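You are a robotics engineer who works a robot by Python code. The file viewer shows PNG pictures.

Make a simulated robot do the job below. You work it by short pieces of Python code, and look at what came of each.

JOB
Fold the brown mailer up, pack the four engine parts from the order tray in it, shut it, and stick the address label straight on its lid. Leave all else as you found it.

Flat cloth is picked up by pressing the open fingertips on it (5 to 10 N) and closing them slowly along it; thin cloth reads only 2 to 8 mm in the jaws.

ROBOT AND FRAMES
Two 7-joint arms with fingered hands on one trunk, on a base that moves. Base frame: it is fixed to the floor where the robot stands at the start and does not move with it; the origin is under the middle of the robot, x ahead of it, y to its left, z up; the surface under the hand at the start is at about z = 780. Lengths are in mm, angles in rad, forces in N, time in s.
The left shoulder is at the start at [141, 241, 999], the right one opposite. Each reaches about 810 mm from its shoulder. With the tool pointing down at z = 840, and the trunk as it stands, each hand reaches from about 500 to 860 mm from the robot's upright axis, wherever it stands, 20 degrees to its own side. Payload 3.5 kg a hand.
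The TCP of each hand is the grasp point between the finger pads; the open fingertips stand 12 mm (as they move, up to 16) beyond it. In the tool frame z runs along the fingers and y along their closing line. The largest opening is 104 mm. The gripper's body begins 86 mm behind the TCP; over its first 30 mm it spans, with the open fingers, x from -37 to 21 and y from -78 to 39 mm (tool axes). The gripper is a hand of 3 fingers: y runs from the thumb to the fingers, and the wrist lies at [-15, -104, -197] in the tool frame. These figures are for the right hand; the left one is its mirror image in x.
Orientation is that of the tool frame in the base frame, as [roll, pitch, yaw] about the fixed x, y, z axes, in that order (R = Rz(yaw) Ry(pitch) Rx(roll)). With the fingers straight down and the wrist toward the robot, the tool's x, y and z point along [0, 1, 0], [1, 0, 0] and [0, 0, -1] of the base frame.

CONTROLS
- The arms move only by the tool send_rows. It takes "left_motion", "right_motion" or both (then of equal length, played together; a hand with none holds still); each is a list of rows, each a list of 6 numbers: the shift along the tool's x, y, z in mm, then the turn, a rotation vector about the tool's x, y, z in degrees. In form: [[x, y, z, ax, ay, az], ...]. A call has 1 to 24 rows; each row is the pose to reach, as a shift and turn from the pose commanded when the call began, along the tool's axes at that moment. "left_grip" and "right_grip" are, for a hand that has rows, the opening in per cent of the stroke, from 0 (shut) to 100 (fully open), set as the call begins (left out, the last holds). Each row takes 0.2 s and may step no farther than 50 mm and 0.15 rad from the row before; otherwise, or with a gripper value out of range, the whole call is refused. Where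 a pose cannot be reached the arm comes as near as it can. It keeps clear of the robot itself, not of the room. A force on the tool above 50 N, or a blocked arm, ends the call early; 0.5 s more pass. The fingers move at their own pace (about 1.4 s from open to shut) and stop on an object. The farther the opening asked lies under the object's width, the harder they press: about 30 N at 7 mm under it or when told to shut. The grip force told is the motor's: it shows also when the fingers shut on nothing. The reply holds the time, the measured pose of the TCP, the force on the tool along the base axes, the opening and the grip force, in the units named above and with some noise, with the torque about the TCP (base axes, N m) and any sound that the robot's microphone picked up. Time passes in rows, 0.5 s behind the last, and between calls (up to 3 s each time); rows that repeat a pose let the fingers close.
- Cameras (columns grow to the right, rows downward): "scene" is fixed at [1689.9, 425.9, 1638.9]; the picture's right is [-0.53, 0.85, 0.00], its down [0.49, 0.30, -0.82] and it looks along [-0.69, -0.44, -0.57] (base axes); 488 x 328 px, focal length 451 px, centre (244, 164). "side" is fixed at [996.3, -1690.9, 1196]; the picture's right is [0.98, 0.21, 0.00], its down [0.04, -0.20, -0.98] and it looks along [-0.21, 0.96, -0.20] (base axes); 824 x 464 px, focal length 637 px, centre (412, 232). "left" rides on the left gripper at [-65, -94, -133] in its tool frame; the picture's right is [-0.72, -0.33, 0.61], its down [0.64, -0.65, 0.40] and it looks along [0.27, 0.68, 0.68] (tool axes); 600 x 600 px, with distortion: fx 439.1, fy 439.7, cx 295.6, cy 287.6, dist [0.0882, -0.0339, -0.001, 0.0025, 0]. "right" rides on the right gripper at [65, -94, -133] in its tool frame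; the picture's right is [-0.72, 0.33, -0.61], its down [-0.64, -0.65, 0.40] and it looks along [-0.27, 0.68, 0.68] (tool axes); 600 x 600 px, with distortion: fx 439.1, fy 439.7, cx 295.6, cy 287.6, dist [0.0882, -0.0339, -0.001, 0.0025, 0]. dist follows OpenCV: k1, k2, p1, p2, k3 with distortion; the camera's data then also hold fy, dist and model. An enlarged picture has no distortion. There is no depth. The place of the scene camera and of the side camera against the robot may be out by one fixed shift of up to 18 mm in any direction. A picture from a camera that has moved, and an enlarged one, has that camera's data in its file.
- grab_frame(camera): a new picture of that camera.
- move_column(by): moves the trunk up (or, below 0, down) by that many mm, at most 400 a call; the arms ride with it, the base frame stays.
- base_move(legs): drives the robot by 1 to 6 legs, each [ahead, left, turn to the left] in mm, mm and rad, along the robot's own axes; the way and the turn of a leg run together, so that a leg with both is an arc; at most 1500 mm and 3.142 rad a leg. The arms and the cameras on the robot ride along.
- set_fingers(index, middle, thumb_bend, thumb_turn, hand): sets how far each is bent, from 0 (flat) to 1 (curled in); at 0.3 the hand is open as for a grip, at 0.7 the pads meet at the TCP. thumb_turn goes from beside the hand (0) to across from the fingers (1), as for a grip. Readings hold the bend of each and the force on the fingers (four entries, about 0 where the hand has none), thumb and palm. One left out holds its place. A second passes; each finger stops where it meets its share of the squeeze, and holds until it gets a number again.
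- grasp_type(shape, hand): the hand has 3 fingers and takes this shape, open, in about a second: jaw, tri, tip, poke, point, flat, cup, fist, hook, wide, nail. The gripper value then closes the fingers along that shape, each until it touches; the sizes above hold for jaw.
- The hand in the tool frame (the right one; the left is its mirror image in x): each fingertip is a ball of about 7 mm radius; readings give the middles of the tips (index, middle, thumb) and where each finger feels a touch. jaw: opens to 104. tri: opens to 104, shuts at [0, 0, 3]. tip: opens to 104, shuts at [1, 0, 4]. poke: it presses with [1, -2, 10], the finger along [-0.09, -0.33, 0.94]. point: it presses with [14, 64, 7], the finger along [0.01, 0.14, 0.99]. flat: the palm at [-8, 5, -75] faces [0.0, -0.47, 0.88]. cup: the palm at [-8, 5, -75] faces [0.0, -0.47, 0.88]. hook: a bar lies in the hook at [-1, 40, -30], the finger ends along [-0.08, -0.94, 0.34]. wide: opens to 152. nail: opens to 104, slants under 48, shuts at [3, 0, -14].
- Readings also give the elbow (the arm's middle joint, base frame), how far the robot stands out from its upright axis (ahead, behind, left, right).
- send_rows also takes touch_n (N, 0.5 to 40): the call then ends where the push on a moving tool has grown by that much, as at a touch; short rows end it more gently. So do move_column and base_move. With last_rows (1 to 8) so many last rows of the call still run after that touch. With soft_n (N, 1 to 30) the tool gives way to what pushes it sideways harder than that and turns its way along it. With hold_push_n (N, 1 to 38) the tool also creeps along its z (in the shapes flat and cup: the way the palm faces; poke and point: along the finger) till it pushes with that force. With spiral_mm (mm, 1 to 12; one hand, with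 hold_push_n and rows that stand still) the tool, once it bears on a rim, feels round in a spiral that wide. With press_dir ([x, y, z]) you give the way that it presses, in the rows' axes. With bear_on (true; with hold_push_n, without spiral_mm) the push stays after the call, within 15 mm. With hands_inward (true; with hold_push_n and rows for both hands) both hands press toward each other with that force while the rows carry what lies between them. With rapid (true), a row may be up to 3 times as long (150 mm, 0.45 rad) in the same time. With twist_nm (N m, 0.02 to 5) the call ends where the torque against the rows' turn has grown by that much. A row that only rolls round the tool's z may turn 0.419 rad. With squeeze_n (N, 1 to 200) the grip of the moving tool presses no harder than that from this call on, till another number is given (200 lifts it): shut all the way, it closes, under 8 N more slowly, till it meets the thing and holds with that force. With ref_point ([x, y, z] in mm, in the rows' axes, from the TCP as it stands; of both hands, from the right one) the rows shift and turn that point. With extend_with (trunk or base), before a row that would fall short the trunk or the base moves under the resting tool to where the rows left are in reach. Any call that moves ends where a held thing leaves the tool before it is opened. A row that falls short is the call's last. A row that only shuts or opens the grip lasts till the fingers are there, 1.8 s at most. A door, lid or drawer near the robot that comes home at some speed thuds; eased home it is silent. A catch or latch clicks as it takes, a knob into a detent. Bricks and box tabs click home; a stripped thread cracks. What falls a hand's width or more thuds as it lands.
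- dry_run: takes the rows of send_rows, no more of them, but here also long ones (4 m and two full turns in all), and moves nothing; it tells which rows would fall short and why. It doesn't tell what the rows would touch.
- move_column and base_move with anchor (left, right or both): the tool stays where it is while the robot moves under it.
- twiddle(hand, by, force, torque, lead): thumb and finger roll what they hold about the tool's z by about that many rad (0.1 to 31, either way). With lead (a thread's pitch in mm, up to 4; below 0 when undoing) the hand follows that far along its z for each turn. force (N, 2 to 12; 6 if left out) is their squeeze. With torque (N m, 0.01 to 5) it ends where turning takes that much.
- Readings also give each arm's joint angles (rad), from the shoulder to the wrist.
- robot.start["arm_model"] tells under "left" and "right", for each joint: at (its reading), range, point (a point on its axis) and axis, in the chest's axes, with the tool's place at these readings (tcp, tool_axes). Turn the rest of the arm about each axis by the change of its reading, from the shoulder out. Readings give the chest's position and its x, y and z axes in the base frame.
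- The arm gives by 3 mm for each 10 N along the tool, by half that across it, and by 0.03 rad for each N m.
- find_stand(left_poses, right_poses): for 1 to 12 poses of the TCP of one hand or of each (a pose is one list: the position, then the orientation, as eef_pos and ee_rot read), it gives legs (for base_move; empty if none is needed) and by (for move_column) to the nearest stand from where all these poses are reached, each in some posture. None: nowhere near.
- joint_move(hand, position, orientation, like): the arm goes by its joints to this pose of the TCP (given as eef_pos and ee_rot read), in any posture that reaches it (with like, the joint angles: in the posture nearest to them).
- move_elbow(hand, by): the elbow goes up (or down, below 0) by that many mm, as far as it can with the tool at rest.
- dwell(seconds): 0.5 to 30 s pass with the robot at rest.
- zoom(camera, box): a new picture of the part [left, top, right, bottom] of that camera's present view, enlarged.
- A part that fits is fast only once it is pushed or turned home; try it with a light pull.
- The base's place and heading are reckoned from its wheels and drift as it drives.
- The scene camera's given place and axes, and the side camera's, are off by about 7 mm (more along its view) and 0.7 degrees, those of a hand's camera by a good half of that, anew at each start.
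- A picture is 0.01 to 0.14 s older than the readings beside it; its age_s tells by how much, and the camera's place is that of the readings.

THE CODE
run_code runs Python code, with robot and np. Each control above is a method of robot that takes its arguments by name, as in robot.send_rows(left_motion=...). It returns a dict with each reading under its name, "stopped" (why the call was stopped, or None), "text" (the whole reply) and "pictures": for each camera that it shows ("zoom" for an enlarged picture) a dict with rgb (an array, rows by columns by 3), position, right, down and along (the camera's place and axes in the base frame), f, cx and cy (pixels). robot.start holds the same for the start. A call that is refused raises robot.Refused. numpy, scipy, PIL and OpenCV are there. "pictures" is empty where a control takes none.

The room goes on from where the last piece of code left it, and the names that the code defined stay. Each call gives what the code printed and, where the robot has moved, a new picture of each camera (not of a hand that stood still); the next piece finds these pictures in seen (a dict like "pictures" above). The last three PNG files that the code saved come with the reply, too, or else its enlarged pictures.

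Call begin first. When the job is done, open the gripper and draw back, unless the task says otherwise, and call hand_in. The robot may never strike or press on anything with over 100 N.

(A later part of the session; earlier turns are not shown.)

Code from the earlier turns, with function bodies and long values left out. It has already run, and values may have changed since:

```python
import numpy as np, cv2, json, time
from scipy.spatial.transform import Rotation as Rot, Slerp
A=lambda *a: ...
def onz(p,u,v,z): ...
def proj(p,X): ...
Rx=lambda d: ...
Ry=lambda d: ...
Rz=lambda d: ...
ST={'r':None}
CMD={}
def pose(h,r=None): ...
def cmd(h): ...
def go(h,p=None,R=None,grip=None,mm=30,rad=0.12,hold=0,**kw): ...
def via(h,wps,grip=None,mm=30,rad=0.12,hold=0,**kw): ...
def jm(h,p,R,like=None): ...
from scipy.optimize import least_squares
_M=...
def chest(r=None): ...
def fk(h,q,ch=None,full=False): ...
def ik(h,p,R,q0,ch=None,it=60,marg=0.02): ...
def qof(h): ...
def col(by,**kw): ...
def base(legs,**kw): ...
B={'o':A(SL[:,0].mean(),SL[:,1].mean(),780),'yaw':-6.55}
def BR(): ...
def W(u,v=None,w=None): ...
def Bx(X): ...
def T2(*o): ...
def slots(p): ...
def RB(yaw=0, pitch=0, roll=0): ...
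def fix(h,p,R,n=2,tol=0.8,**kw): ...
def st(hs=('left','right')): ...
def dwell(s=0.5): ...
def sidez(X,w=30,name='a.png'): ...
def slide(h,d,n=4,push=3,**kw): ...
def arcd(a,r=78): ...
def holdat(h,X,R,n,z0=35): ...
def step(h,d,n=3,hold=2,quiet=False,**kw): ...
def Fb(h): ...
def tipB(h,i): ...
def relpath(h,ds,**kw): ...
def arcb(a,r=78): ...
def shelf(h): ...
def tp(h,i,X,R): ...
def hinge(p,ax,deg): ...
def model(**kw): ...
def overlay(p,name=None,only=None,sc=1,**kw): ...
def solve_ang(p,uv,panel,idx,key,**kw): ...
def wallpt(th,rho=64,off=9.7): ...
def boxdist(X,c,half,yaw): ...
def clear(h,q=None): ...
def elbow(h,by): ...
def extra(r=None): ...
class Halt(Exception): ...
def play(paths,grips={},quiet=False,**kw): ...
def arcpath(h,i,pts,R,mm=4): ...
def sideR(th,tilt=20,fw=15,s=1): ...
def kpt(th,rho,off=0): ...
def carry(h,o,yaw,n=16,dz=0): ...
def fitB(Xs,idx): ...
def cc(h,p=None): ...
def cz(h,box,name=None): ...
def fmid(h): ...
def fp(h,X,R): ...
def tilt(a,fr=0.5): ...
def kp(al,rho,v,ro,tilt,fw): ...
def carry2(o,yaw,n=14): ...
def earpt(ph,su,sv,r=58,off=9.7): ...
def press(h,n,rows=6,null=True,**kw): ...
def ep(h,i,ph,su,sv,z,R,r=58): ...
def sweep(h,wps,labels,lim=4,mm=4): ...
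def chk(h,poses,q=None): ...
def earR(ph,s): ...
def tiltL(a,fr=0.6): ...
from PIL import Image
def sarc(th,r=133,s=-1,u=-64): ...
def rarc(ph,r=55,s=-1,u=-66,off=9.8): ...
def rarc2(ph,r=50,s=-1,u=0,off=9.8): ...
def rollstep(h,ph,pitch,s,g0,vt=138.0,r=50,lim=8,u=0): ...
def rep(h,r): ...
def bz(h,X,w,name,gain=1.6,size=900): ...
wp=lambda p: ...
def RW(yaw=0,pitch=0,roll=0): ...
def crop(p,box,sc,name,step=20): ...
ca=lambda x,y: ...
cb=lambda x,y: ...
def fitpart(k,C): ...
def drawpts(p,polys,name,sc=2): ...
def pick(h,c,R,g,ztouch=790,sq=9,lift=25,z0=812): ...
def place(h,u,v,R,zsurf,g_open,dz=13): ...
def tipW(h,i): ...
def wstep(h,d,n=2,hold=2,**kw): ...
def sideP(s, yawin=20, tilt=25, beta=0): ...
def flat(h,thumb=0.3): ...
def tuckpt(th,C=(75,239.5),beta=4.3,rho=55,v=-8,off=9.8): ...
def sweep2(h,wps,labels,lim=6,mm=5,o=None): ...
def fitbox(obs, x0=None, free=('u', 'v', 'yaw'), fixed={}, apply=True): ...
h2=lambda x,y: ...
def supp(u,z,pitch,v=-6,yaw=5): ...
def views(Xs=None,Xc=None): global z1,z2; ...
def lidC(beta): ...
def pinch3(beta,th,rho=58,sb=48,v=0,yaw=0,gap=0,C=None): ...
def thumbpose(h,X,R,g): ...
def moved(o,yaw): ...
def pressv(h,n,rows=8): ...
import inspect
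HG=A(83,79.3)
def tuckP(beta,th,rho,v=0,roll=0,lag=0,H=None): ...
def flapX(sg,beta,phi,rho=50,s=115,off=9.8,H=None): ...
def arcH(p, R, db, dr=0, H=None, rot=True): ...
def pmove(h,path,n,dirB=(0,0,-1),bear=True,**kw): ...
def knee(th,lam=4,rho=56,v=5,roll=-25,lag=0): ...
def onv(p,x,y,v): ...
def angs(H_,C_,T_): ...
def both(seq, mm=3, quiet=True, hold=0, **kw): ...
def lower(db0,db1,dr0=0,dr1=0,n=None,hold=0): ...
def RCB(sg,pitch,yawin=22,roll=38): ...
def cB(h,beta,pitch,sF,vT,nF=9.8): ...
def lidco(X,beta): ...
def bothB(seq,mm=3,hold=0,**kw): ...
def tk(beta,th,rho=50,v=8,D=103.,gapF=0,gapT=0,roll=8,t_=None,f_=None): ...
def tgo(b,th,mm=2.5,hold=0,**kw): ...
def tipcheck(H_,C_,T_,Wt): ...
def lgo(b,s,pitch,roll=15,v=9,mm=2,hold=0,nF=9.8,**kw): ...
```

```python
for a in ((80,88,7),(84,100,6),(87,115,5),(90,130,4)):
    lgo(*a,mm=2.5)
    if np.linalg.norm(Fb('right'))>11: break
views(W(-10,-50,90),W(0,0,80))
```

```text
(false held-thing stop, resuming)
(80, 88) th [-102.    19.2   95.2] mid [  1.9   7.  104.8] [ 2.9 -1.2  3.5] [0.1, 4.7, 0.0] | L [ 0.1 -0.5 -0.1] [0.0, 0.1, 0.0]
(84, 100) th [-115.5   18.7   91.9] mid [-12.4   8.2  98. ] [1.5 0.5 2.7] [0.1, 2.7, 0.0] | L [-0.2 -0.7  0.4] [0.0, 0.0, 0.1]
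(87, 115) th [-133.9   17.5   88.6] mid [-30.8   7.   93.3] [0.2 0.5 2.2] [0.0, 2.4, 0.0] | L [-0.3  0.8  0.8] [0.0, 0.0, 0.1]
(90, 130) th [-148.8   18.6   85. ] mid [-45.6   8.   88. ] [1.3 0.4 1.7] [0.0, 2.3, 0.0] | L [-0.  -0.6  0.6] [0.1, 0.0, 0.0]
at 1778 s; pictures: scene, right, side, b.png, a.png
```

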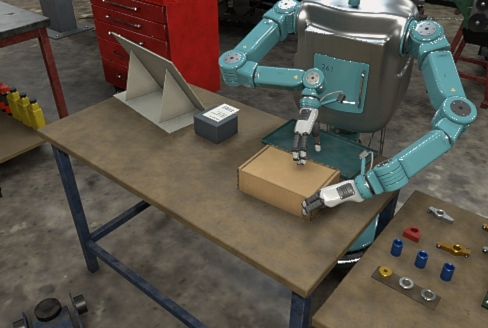

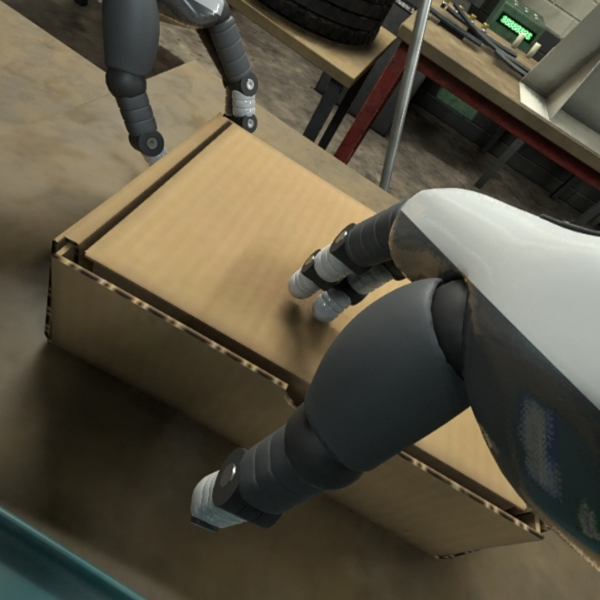

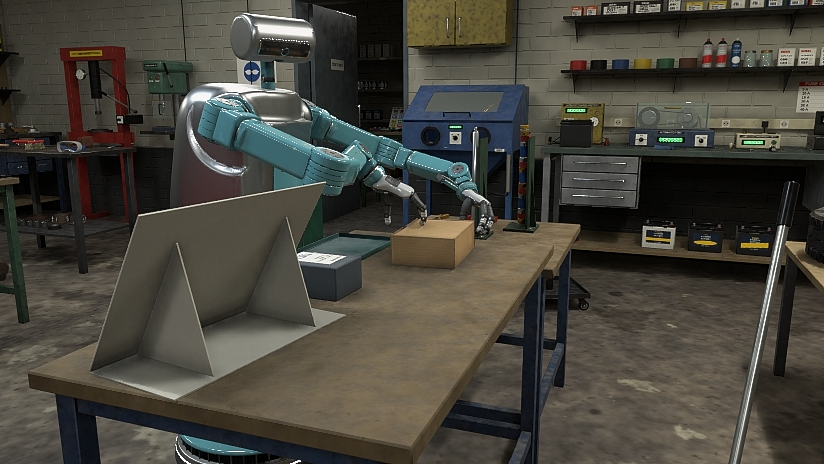

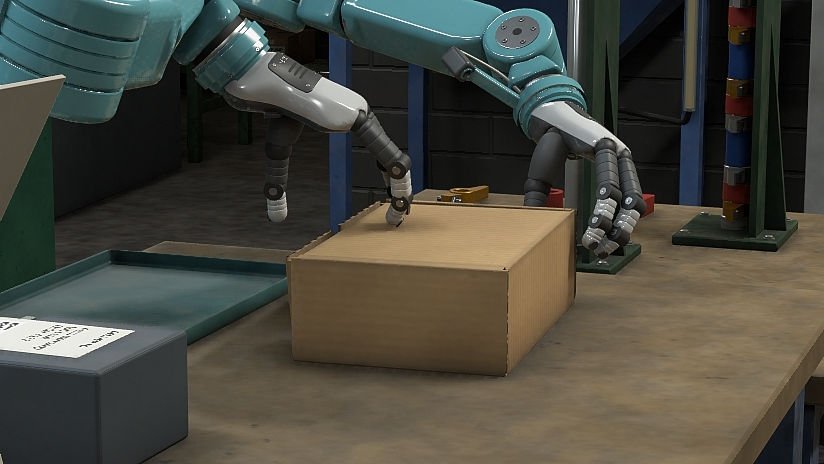

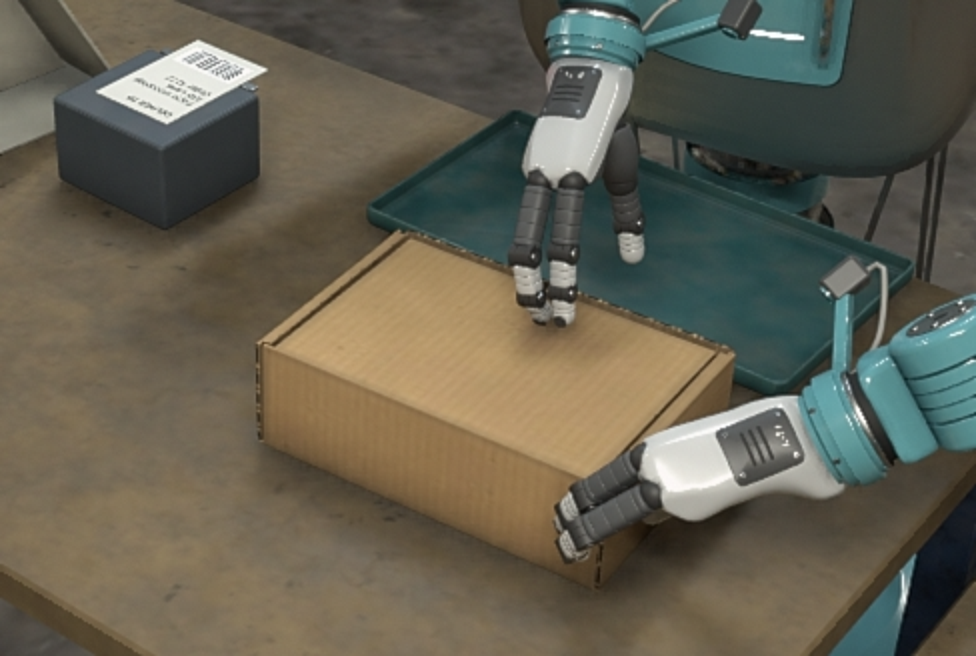

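```python
for i in range(5):
    step('right',(0,0,-1.8),n=2,hold=2,quiet=True); print(tipB('right',1),Fb('right'),ST['r']['right_finger forces'][:2])
    if Fb('right')[2]>6: break
dwell(6); print(tipB('right',1),Fb('right'))
zc=sidez(W(-60,-110,80),45,'c.png')
p,R=pose('right'); CMD.clear(); go('right',p+A(0,0,12),R,mm=2,quiet=True); go('right',p+A(-5,0,60),R,mm=8,hold=2)
views(W(-10,-50,90),W(0,0,80))
```

```text
[-44.    8.   85.9] [-0.4 -0.4  1.3] [0.0, 2.1]
[-44.4   8.2  85.7] [ 0.  -1.4  4. ] [0.1, 3.6]
[-45.8   6.6  85.9] [-0.1 -1.7  5.8] [0.0, 5.9]
[-45.4   5.9  87.5] [-1.5 -0.9  8.3] [0.1, 8.4]
[-46.1   6.6  87.5] [-0.3 -1.2  8.4]
R tcp [-101.8   14.7  149.7] F [0.8 1.  0.3] tips [[-49.4, 21.9, 151.6], [-50.4, 5.0, 147.6], [-153.6, 16.1, 142.4]] ff [0.0, 0.0, 0.0, 0.1, 0.0, 0.0] bend [0.36, 0.36, 0.36, 0.98]
at 1791 s; pictures: scene, right, side, c.png, b.png, a.png
```

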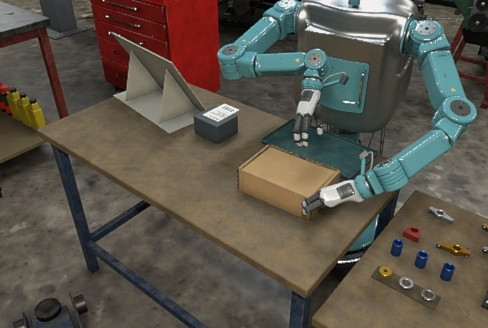

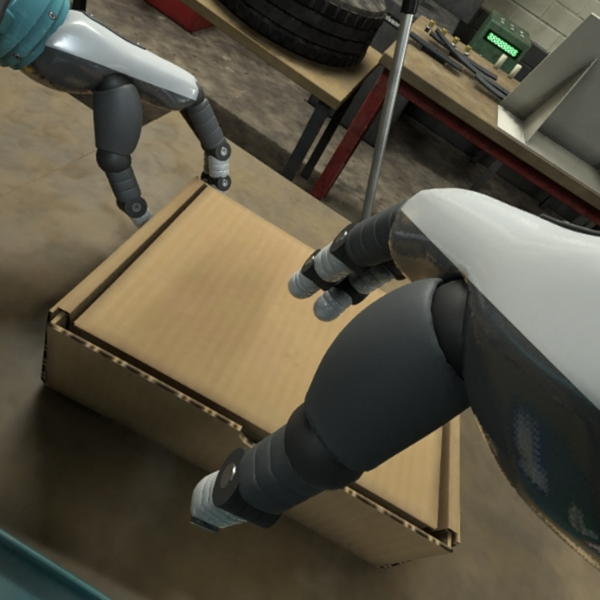

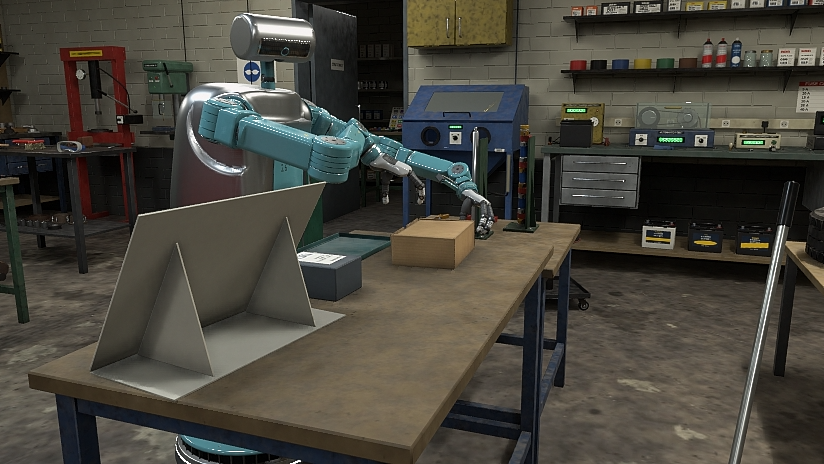

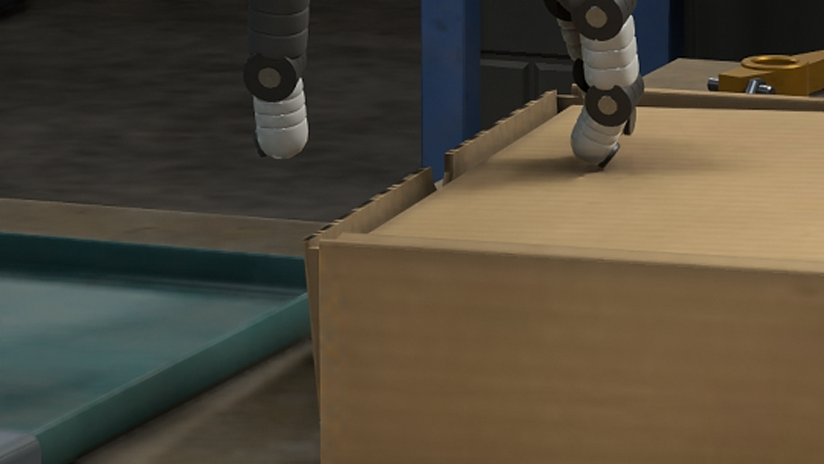

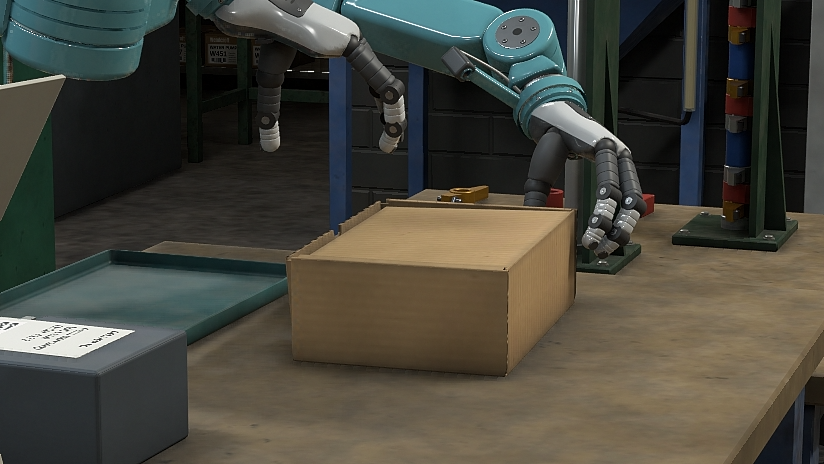

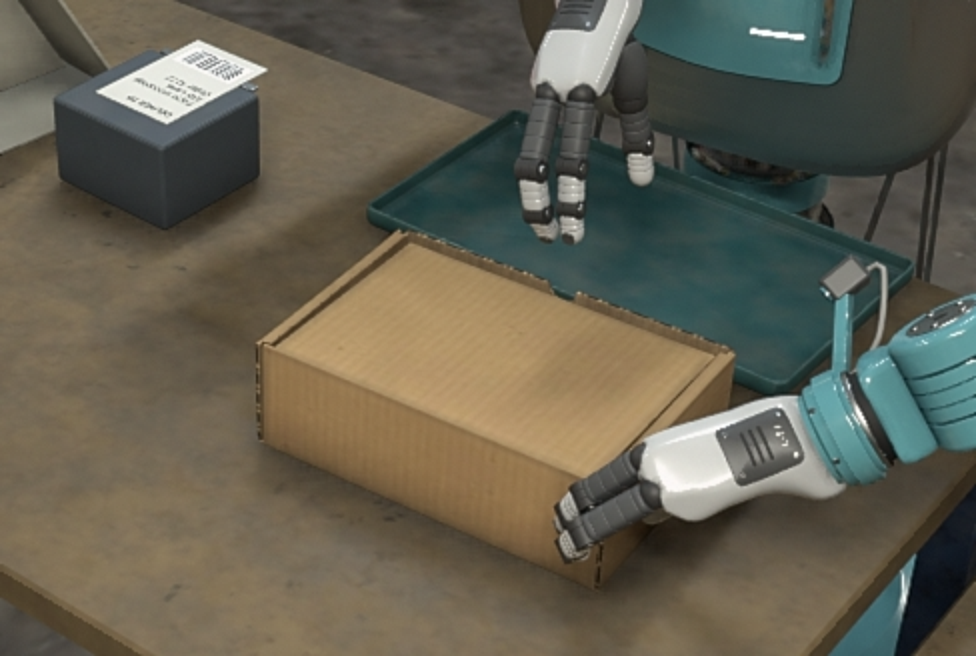

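```python
p,R=pose('left'); CMD.clear()
via('left',[(p+BR()@A(6,14,0),R),(p+BR()@A(0,30,90),R),(W(-20,230,230),RB(-10,15,-20))],mm=10,quiet=True); st(('left',))
p,R=pose('right'); go('right',p+A(10,-60,80),RW(0,10,10),mm=12,quiet=True)
sidez(A(490,-380,835),45,'b.png')
sc_=cc('scene'); uv=proj(sc_,A(490,-380,845))[0]
z=cz('scene',[uv[0]-40,uv[1]-27,uv[0]+40,uv[1]+27],'a.png'); Image.fromarray(z['rgb']).resize((976,656)).save('a.png')
import os; print([f for f in os.listdir('.') if f.endswith('.png')], os.getcwd())
```

```text
L tcp [-20.9 230.1 227.6] F [-0.5 -0.8 -1. ] tips [[8.2, 218.2, 233.7], [11.9, 233.5, 229.2], [-50.6, 234.2, 215.9]] ff [0.1, 0.0, 0.0, 0.0, 0.0, 0.0] bend [0.52, 0.52, 0.53, 1.0]
['a.png', 'c.png', 'd.png', 'b.png'] /workdir/runs/start0
at 1799 s; pictures: scene, right, left, side, b.png, a.png
```

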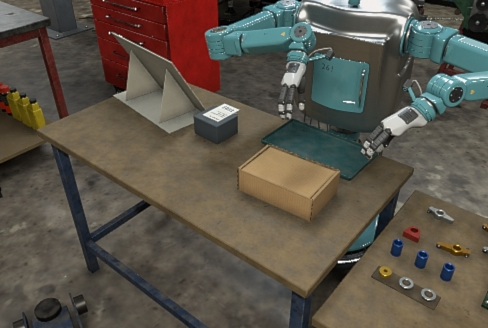

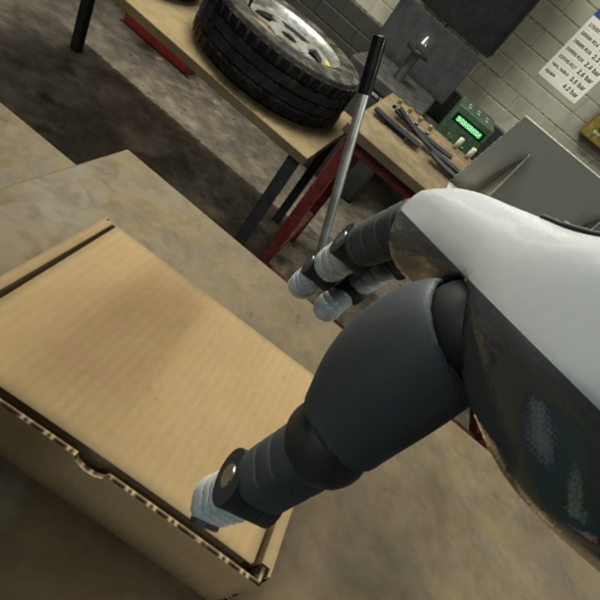

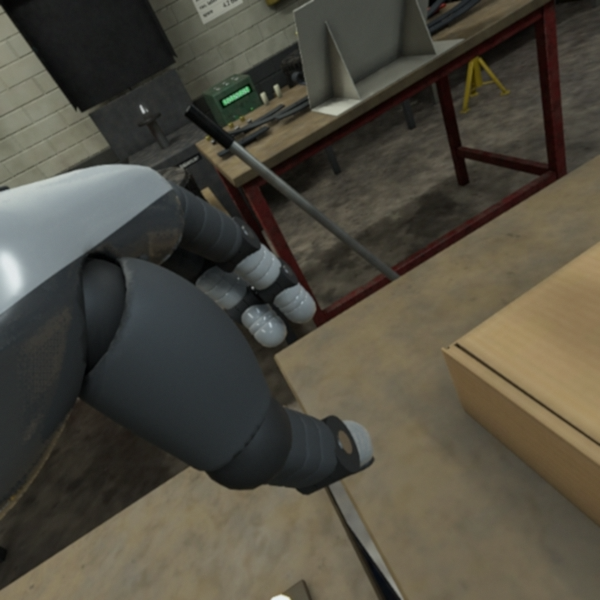

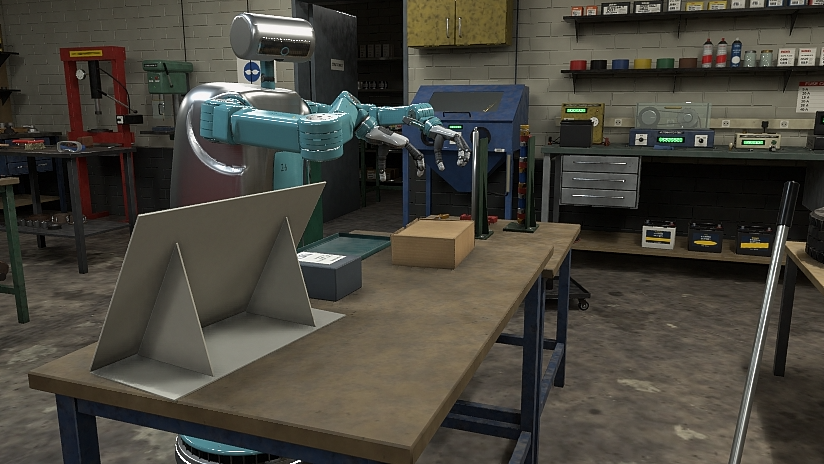

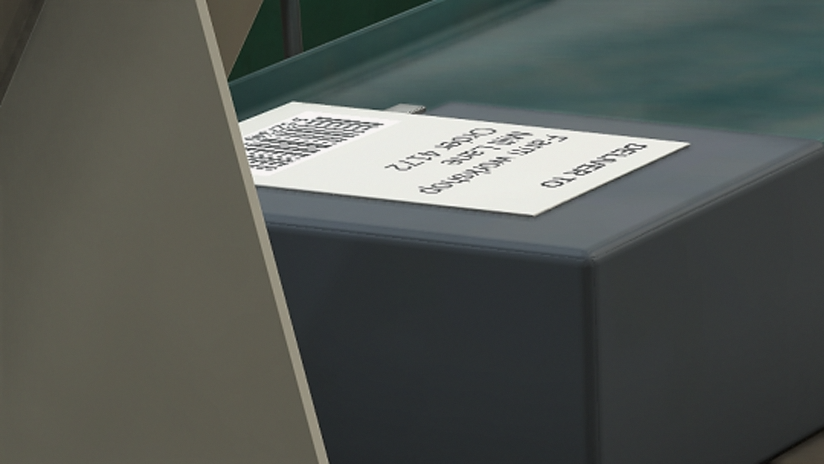

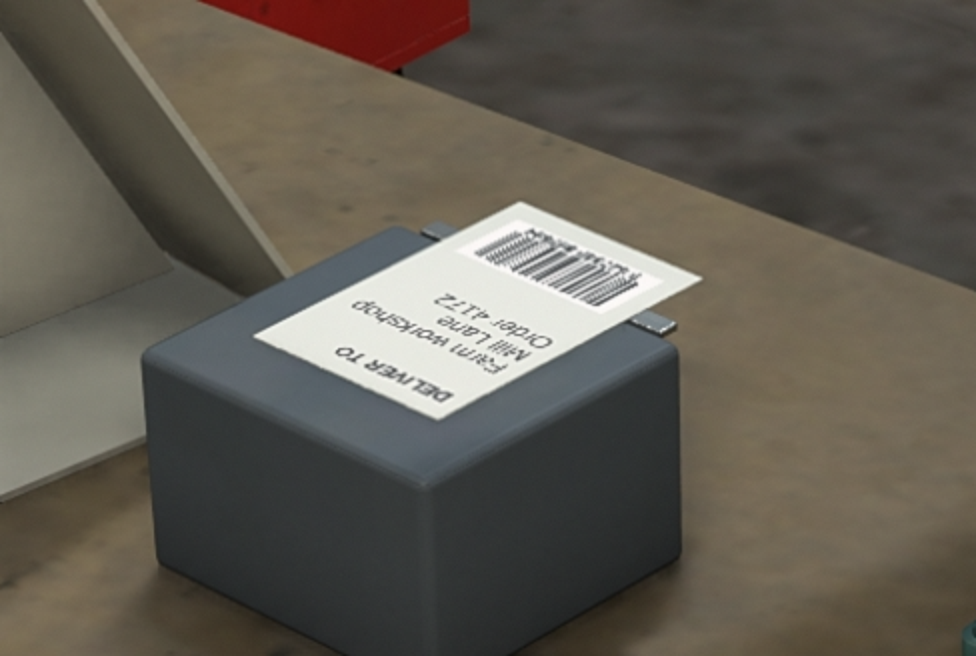

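```python
sc_=cc('scene')
for n,uv in (('cabinet',(160,100)),('cabinet2',(218,84)),('trolley',(465,100)),('trolley2',(487,88)),('leg',(452,75))): print(n,onz(sc_,*uv,0.).round())
print([l for l in ST['r']['text'].split('\n') if 'stands out' in l or 'robot x' in l or 'chest' in l or 'trunk' in l])
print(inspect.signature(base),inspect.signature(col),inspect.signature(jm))
def RF(yaw,down=0,roll=0):
    # flipped hand: thumb on top, fingers under, z forward and 'down' degrees below level
    R0=np.array([[0,1.,0],[0,0,-1.],[1.,0,0]])  # placeholder
    z=A(1,0,0); y=A(0,0,-1); x=np.cross(y,z)
    return Rz(yaw)@Ry(down)@Rx(roll)@np.c_[x,y,z]
def p6(p,R): return [float(x) for x in np.r_[p,Rot.from_matrix(R).as_euler('xyz')]]
Rg=RF(-11,5); print(Rg.round(2))
r=robot.find_stand(right_poses=[p6(A(447,-372,857),Rg),p6(A(380,-360,870),Rg),p6(A(440,-370,930),Rg)]); print(r['text'])
r=robot.find_stand(right_poses=[p6(A(655,-20,895),RF(-6,17)),p6(A(600,-15,920),RF(-6,17))]); print(r['text'])
cz('scene',[250,0,488,160],'a.png'); cz('side',[0,150,330,464],'b.png')
```

```text
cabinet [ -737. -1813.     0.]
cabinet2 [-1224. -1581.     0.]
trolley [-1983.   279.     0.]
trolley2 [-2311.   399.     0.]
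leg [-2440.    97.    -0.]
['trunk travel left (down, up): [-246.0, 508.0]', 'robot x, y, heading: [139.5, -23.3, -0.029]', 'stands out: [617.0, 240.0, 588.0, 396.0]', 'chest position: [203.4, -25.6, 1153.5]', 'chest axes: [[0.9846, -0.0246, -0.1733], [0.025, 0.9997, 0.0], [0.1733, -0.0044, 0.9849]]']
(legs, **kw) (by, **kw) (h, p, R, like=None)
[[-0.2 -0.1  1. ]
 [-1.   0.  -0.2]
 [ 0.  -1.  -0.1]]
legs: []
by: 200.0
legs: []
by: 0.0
at 1799 s; pictures: scene, side, a.png, b.png
```

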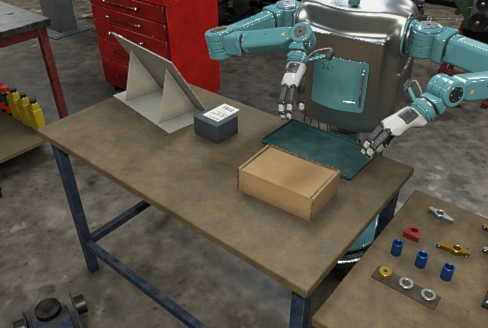

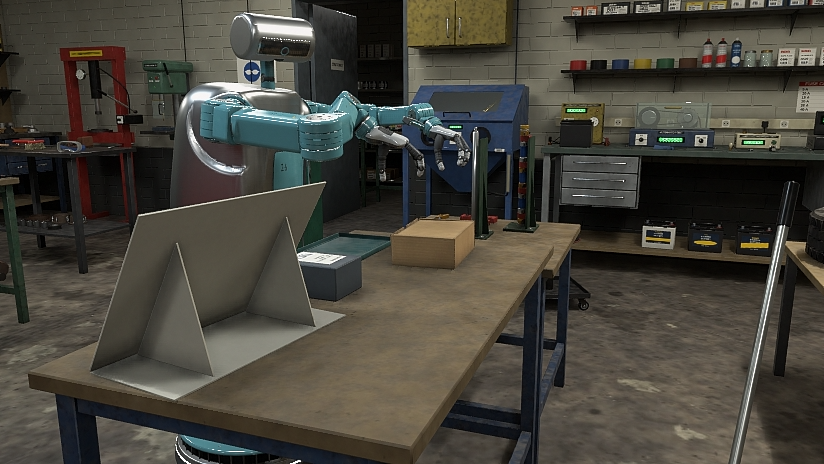

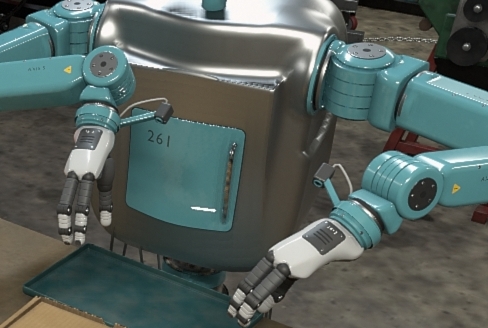

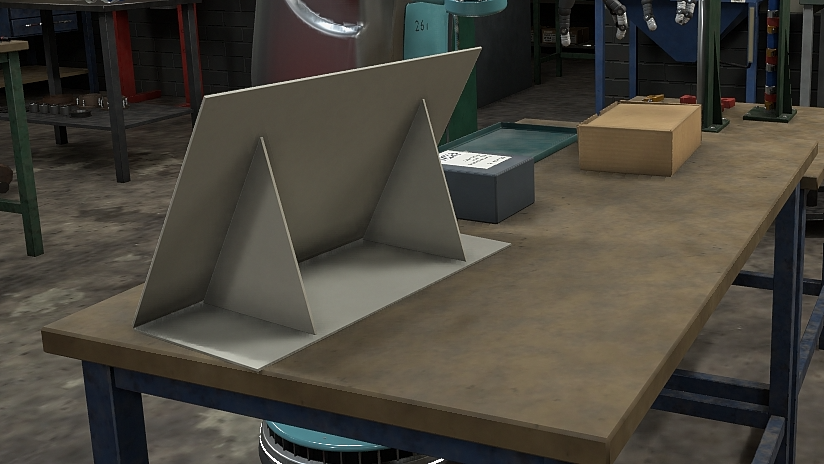

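```python
ch0=chest(); rg=_M['right'][5]
def sols(h,p,R,ch,n=60,seed=0):
    rs=np.random.RandomState(seed); rg=_M[h][5]; out=[]
    for i in range(n):
        q0=rg[:,0]+(rg[:,1]-rg[:,0])*rs.uniform(0.15,0.85,7)
        q,e,a=ik(h,A(p),R,q0,ch)
        if e<0.5 and a<0.01:
            pts=fk(h,q,ch,True)[2]; out.append((min((q-rg[:,0]).min(),(rg[:,1]-q).min()),q,pts[3]))
    return sorted(out,key=lambda x:-x[0])
for back in (280,360):
    ch=(ch0[0]-A(back,0,0),ch0[1]); print('pick, back',back)
    for m,q,el in sols('right',A(447,-372,857),RF(-11,5),ch)[:10]: print('  ',round(m,2),np.round(q,2).tolist(),el.round())
for back in (0,80):
    ch=(ch0[0]-A(back,0,0),ch0[1]); print('place, back',back)
    for m,q,el in sols('right',A(655,-20,895),RF(-6,17),ch)[:10]: print('  ',round(m,2),np.round(q,2).tolist(),el.round())
print(np.round(qof('right'),2))
```

```text
pick, back 280
   0.57 [1.1, 1.04, -1.37, 1.94, 0.29, -1.07, -1.74] [  77. -515. 1049.]
   0.57 [1.0, 1.02, -1.24, 1.94, 0.29, -1.09, -1.8] [  70. -513. 1035.]
   0.57 [0.92, 1.01, -1.14, 1.94, 0.28, -1.1, -1.86] [  65. -511. 1024.]
   0.57 [0.55, 0.82, -0.62, 1.94, 0.23, -1.18, -2.19] [  35. -477.  955.]
   0.57 [0.59, 0.84, -0.67, 1.94, 0.24, -1.17, -2.15] [  38. -483.  963.]
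   0.57 [0.61, 0.87, -0.71, 1.94, 0.24, -1.17, -2.12] [  40. -487.  970.]
   0.57 [0.59, 0.84, -0.67, 1.94, 0.24, -1.17, -2.15] [  38. -483.  963.]
   0.57 [0.45, 0.69, -0.44, 1.94, 0.19, -1.21, -2.35] [  24. -452.  927.]
   0.57 [0.81, 0.97, -0.99, 1.94, 0.27, -1.12, -1.94] [  57. -505. 1007.]
   0.57 [0.83, 0.98, -1.01, 1.94, 0.27, -1.12, -1.92] [  58. -506. 1009.]
pick, back 360
   0.92 [1.34, 0.86, -1.56, 1.59, 0.44, -0.91, -1.78] [  53. -481. 1065.]
   0.92 [1.06, 0.82, -1.15, 1.59, 0.38, -1.0, -2.02] [  34. -473. 1017.]
   0.92 [1.22, 0.85, -1.38, 1.59, 0.41, -0.95, -1.89] [  45. -480. 1044.]
   0.92 [1.11, 0.83, -1.22, 1.59, 0.39, -0.98, -1.98] [  37. -476. 1025.]
   0.92 [1.08, 0.83, -1.18, 1.59, 0.39, -0.99, -2.0] [  36. -475. 1021.]
   0.92 [1.13, 0.84, -1.25, 1.59, 0.4, -0.98, -1.96] [  39. -477. 1029.]
   0.92 [1.07, 0.82, -1.16, 1.59, 0.38, -1.0, -2.01] [  34. -474. 1018.]
   0.78 [0.86, 0.72, -0.83, 1.59, 0.32, -1.06, -2.22] [  20. -455.  977.]
   0.76 [0.85, 0.71, -0.8, 1.59, 0.31, -1.07, -2.24] [  19. -452.  973.]
   0.74 [0.83, 0.7, -0.77, 1.59, 0.3, -1.07, -2.26] [  17. -450.  969.]
place, back 0
   0.38 [1.56, 0.07, -1.72, 1.79, 0.75, -1.63, -1.29] [ 514. -265. 1091.]
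   0.31 [1.99, -0.09, -2.12, 1.79, -2.07, 1.24, 2.15] [ 511. -221. 1208.]
   0.23 [1.34, 0.08, -1.51, 1.79, 0.55, -1.77, -1.48] [ 496. -268. 1032.]
   0.19 [2.15, -0.21, -2.28, 1.79, 1.19, -1.04, -0.89] [ 493. -188. 1248.]
   0.15 [1.17, 0.05, -1.35, 1.79, 0.38, -1.85, -1.65] [ 475. -260.  991.]
   0.14 [0.62, -0.24, -0.84, 1.79, -0.34, -1.87, -2.34] [ 362. -178.  899.]
   0.13 [1.2, 0.06, -1.37, 1.79, -2.74, 1.84, 1.52] [ 479. -262.  997.]
   0.12 [0.68, -0.19, -0.89, 1.79, -0.26, -1.89, -2.27] [ 376. -191.  904.]
   0.12 [1.06, 0.02, -1.25, 1.79, 0.25, -1.89, -1.77] [ 458. -252.  967.]
   0.11 [1.19, 0.05, -1.36, 1.79, -2.75, 1.85, 1.5] [ 477. -261.  994.]
place, back 80
   0.45 [1.5, 0.05, -1.59, 1.48, 0.7, -1.5, -1.57] [ 431. -259. 1075.]
   0.43 [1.38, 0.04, -1.45, 1.48, 0.57, -1.57, -1.67] [ 421. -257. 1045.]
   0.4 [1.74, 0.0, -1.89, 1.48, 0.94, -1.31, -1.39] [ 439. -248. 1139.]
   0.36 [1.23, 0.01, -1.27, 1.48, 0.4, -1.65, -1.82] [ 405. -248. 1009.]
   0.35 [1.21, 0.0, -1.24, 1.48, 0.37, -1.66, -1.84] [ 402. -246. 1004.]
   0.31 [1.11, -0.04, -1.12, 1.48, 0.24, -1.69, -1.95] [ 387. -235.  982.]
   0.3 [1.03, -0.08, -1.02, 1.48, 0.13, -1.71, -2.05] [ 374. -224.  967.]
   0.29 [1.02, -0.09, -1.01, 1.48, 0.12, -1.71, -2.06] [ 373. -222.  965.]
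   0.29 [1.97, -0.11, -2.18, 1.48, -1.97, 1.07, 1.9] [ 432. -217. 1200.]
   0.28 [0.97, -0.12, -0.94, 1.48, 0.04, -1.72, -2.13] [ 363. -212.  955.]
[ 1.6  0.4 -1.4  2.2  0.7 -1.7  1.7]
at 1799 s; pictures: none, as the robot has not moved
```

```python
Bshut=dict(o=B['o'].copy(),yaw=B['yaw'])
CMD.clear(); base([[-360,0,0]]); print([l for l in ST['r']['text'].split('\n') if 'robot x' in l or 'chest pos' in l],pose('right')[0],pose('left')[0])
go('right',A(300,-300,1010),RW(-10,25,0),grip=35,mm=20,quiet=True); print(np.round(qof('right'),2))
Rg=RF(-11,5); pp=A(330,-349,965)
q,e,a=ik('right',pp,Rg,A(1.4,0.9,-1.55,1.9,0.4,-1.0,-1.7)); print(np.round(q,2),e)
q0=qof('right')
for k in np.linspace(0,1,7):
    p,R=fk('right',q0+(q-q0)*k)[:2]; print(p.round(),(p+R@A(65,-94,-133)).round(),clear('right',q0+(q-q0)*k))
```

```text
None [-224.3, -18.8, -0.013] [-164.0, -17.4, 1154.3]
['robot x, y, heading: [-224.3, -18.8, -0.013]', 'chest position: [-164.0, -17.4, 1154.3]'] [ 241.4  -34.6 1008.3] [ 331.2  231.  1008.9]
[ 1.6  1.2 -1.4  2.4  0.5 -1.4  1.4]
[ 1.5  1.2 -1.5  2.2  0.6 -1.3 -1.7] 0.001830651351032806
[ 299. -299. 1010.] [ 171. -211. 1091.] {'table': 318, 'tray': 281, 'disp': 313, 'board': 395}
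[ 294. -319.  991.] [ 152. -235. 1049.] {'table': 301, 'tray': 266, 'disp': 300, 'board': 383}
[ 294. -340.  981.] [ 137. -275. 1024.] {'table': 287, 'tray': 255, 'disp': 289, 'board': 371}
[ 299. -355.  977.] [ 133. -320. 1018.] {'table': 275, 'tray': 248, 'disp': 279, 'board': 358}
[ 309. -362.  976.] [ 142. -360. 1029.] {'table': 265, 'tray': 243, 'disp': 270, 'board': 346}
[ 321. -360.  973.] [ 165. -385. 1049.] {'table': 255, 'tray': 239, 'disp': 261, 'board': 334}
[ 330. -349.  965.] [ 196. -389. 1070.] {'table': 246, 'tray': 233, 'disp': 251, 'board': 324}
at 1805 s; pictures: scene, right, left, side
```

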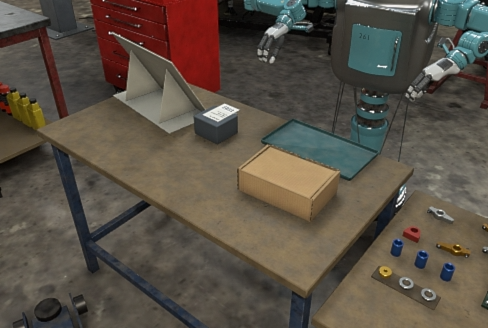

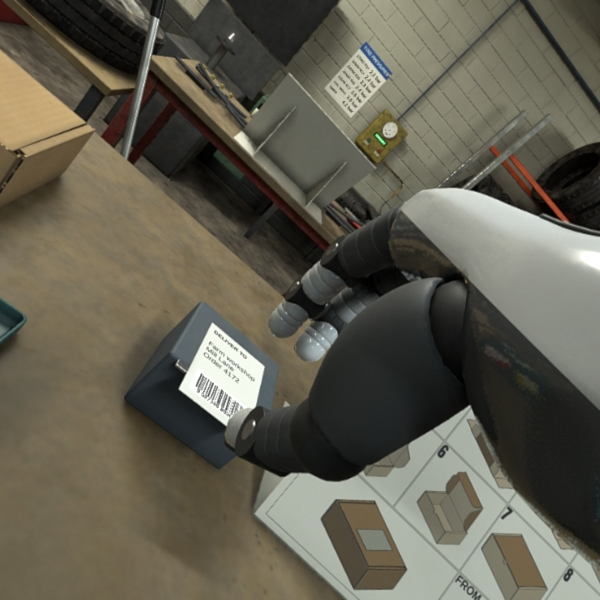

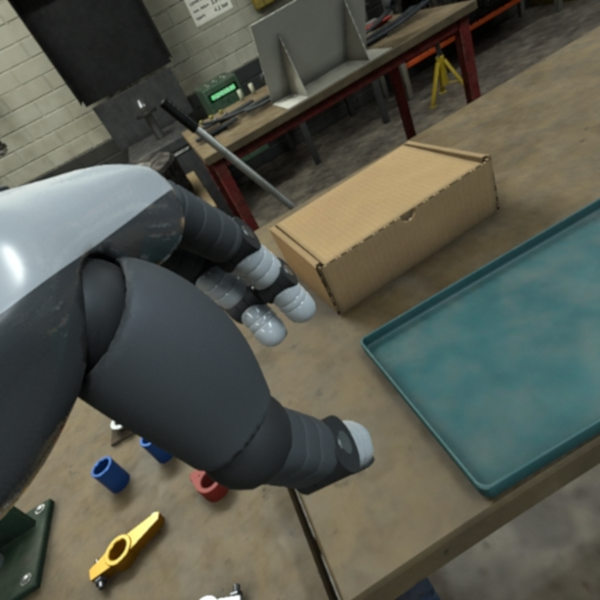

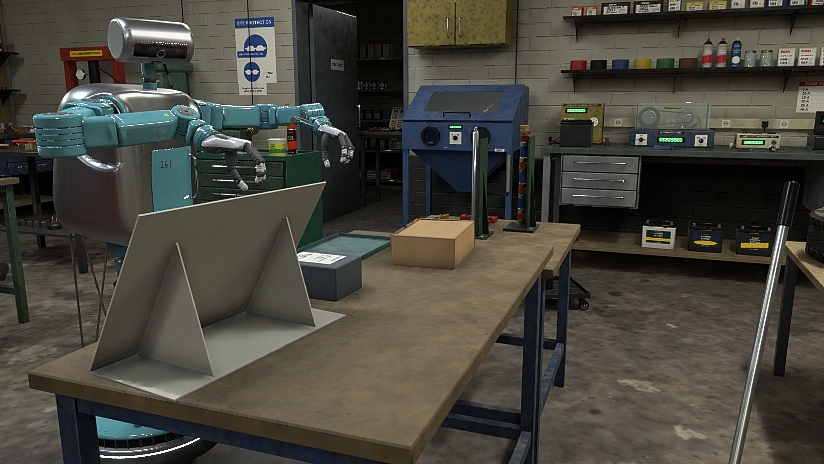

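```python
pa1=cc('right')
z=cz('right',[290,400,600,600],'c.png'); Image.fromarray(z['rgb']).rotate(36,expand=True,resample=Image.BICUBIC).resize((1100,int(1100*Image.fromarray(z['rgb']).rotate(36,expand=True).size[1]/Image.fromarray(z['rgb']).rotate(36,expand=True).size[0]))).save('c.png')
path=[]
for k in np.linspace(0,1,31)[1:]:
    p,R=fk('right',q0+(q-q0)*k)[:2]; path.append((p,R))
CMD.clear(); play({'right':path},quiet=True); fix('right',pp,Rg)
print(pose('right')[0],np.round(qof('right'),2),ST['r']['right_elbow'],ST['r']['right_fingertips'])
pa2=cc('right'); LB=np.array([[555.8,-354.8,856.6],[542.1,-429.7,856.6],[430.9,-408.4,856.6],[444.4,-332.9,856.6]])
print(proj(pa2,LB).round()); bz('right',LB.mean(0),130,'a.png',gain=1.0)
```

```text
[ 330.5 -348.   965.3] [ 1.9  1.1 -2.   2.2  0.6 -1.2 -1.5] [-0.6, -524.0, 1164.8] [[5.3, 25.0, 4.1], [-11.3, 24.5, 3.7], [-0.4, -26.0, 2.8]]
[[195. 390.]
 [127. 340.]
 [191. 279.]
 [269. 343.]]
at 1814 s; pictures: scene, right, side, c.png, a.png
```

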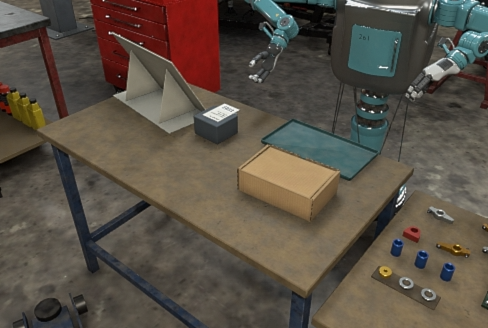

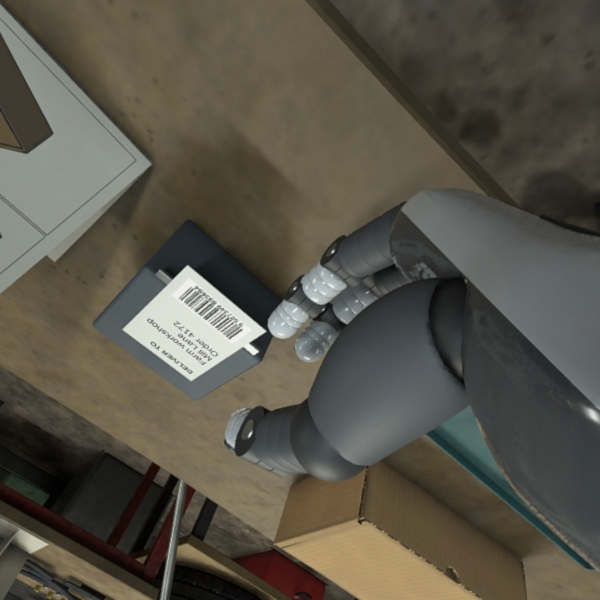

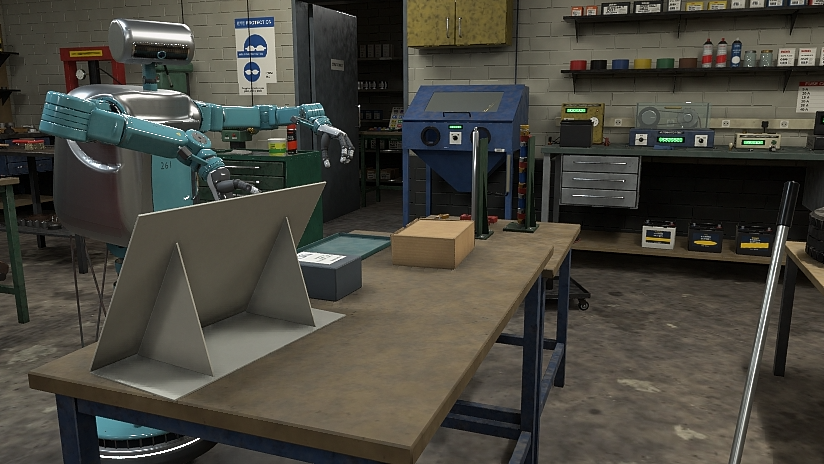

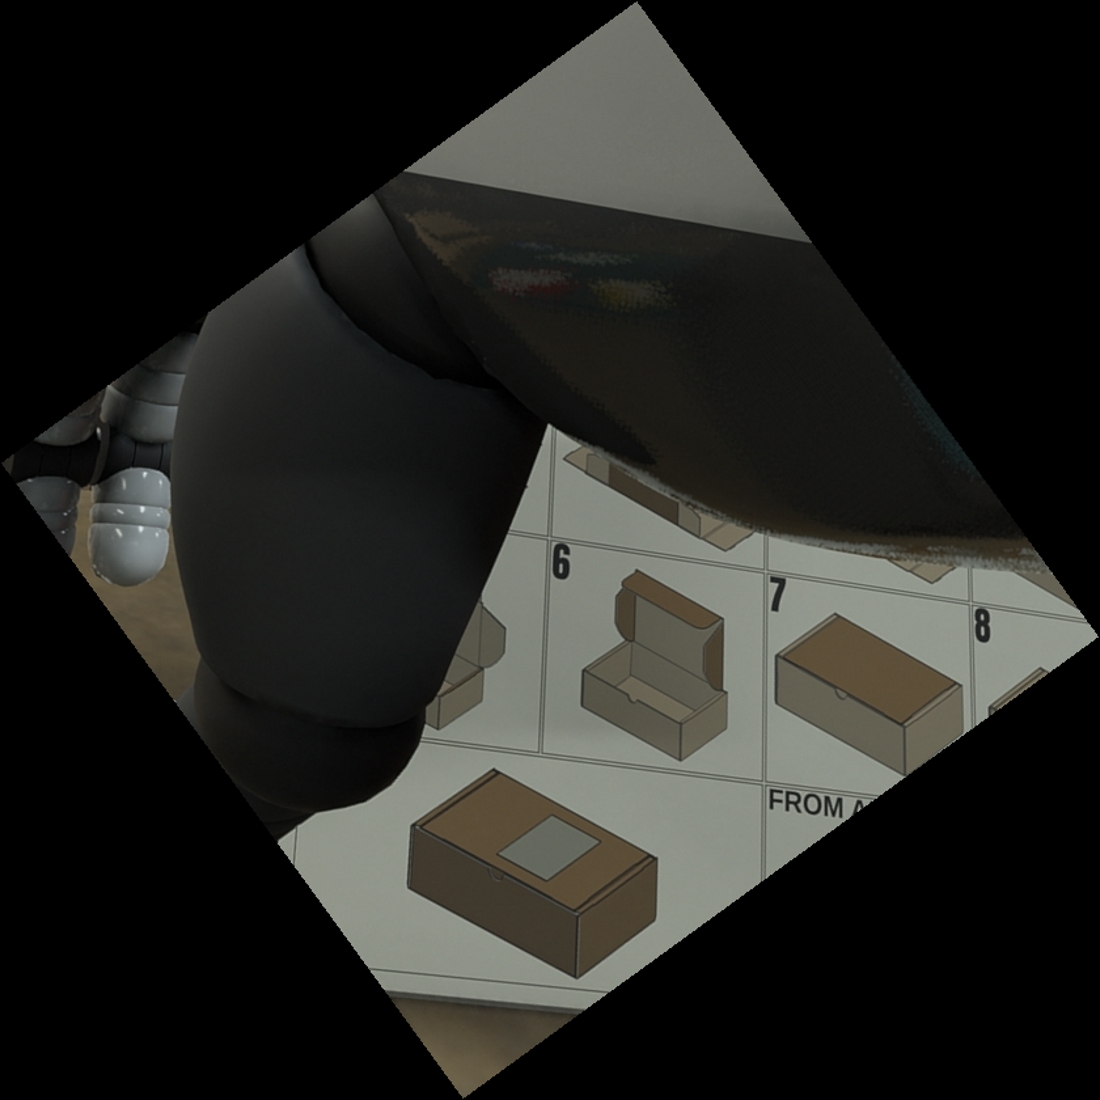

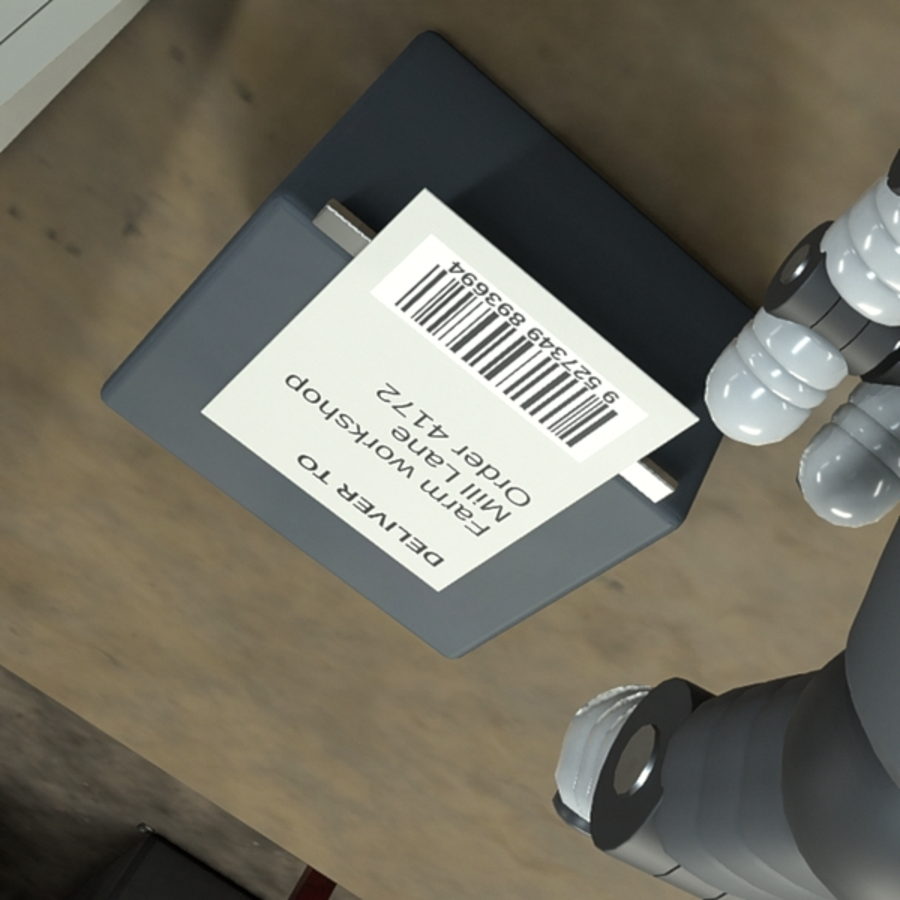

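```python
zl=bz('right',LB.mean(0),130,'a.png',gain=1.0); s_=zl['rgb'].shape[1]/900
px=lambda x,y:((x+.5)*s_-.5,(y+.5)*s_-.5)
cor=[px(439,591),px(201,412),px(424,188),px(698,419)]
for zz_ in (853,856.6,860):
    P=np.array([onz(zl,*c,zz_) for c in cor]); print(zz_,P.round(1).tolist(),[round(float(np.linalg.norm(P[i]-P[(i+1)%4])),1) for i in range(4)])
L0=np.array([[57,38,0],[57,-38,0],[-57,-38,0],[-57,38,0.]])
def res(x): return (proj(zl,A(x[:3])+L0@Rz(x[3]).T)-np.array(cor)).ravel()
s=least_squares(res,[493,-381,856,-11]); print(s.x.round(1),s.fun.round(1)); LP=s.x
for c in (px(333,199),px(677,484)): print('bar',((onz(zl,*c,LP[2]-1)-LP[:3])@Rz(LP[3])).round(1))
print('tri',[T2((pa1,*a),(zl,*b)) for a,b in (((211,322),cor[0]),((265,367),cor[1]),((180,390),cor[3]))])
```

```text
853 [[551.4, -362.5, 853.0], [536.8, -437.9, 853.0], [424.1, -415.8, 853.0], [439.1, -340.4, 853.0]] [76.7, 114.8, 76.9, 114.5]
856.6 [[545.5, -362.9, 856.6], [531.1, -437.0, 856.6], [420.3, -415.4, 856.6], [435.0, -341.2, 856.6]] [75.5, 113.0, 75.6, 112.6]
860 [[540.0, -363.3, 860.0], [525.8, -436.3, 860.0], [416.7, -414.9, 860.0], [431.2, -341.9, 860.0]] [74.3, 111.2, 74.5, 110.9]
[ 485.4 -389.2  854.8  -11.1] [-0.4  0.2  0.   0.2  0.2  0.2  0.1 -0.5]
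bar [-35.4 -49.7  -1. ]
bar [-34.7  49.1  -1. ]
[ 552.7 -362.5  853.7] [-110.4 -364.2   73.7] [1.3, 1.3]
[ 533.3 -437.3  856.7] [-122.2 -440.6   76.7] [1.2, 1.2]
[ 436.5 -341.   856.5] [-228.2 -354.6   76.5] [0.9, 0.9]
tri [array([ 552.7, -362.5,  853.7]), array([ 533.3, -437.3,  856.7]), array([ 436.5, -341. ,  856.5])]
at 1814 s; pictures: a.png
```

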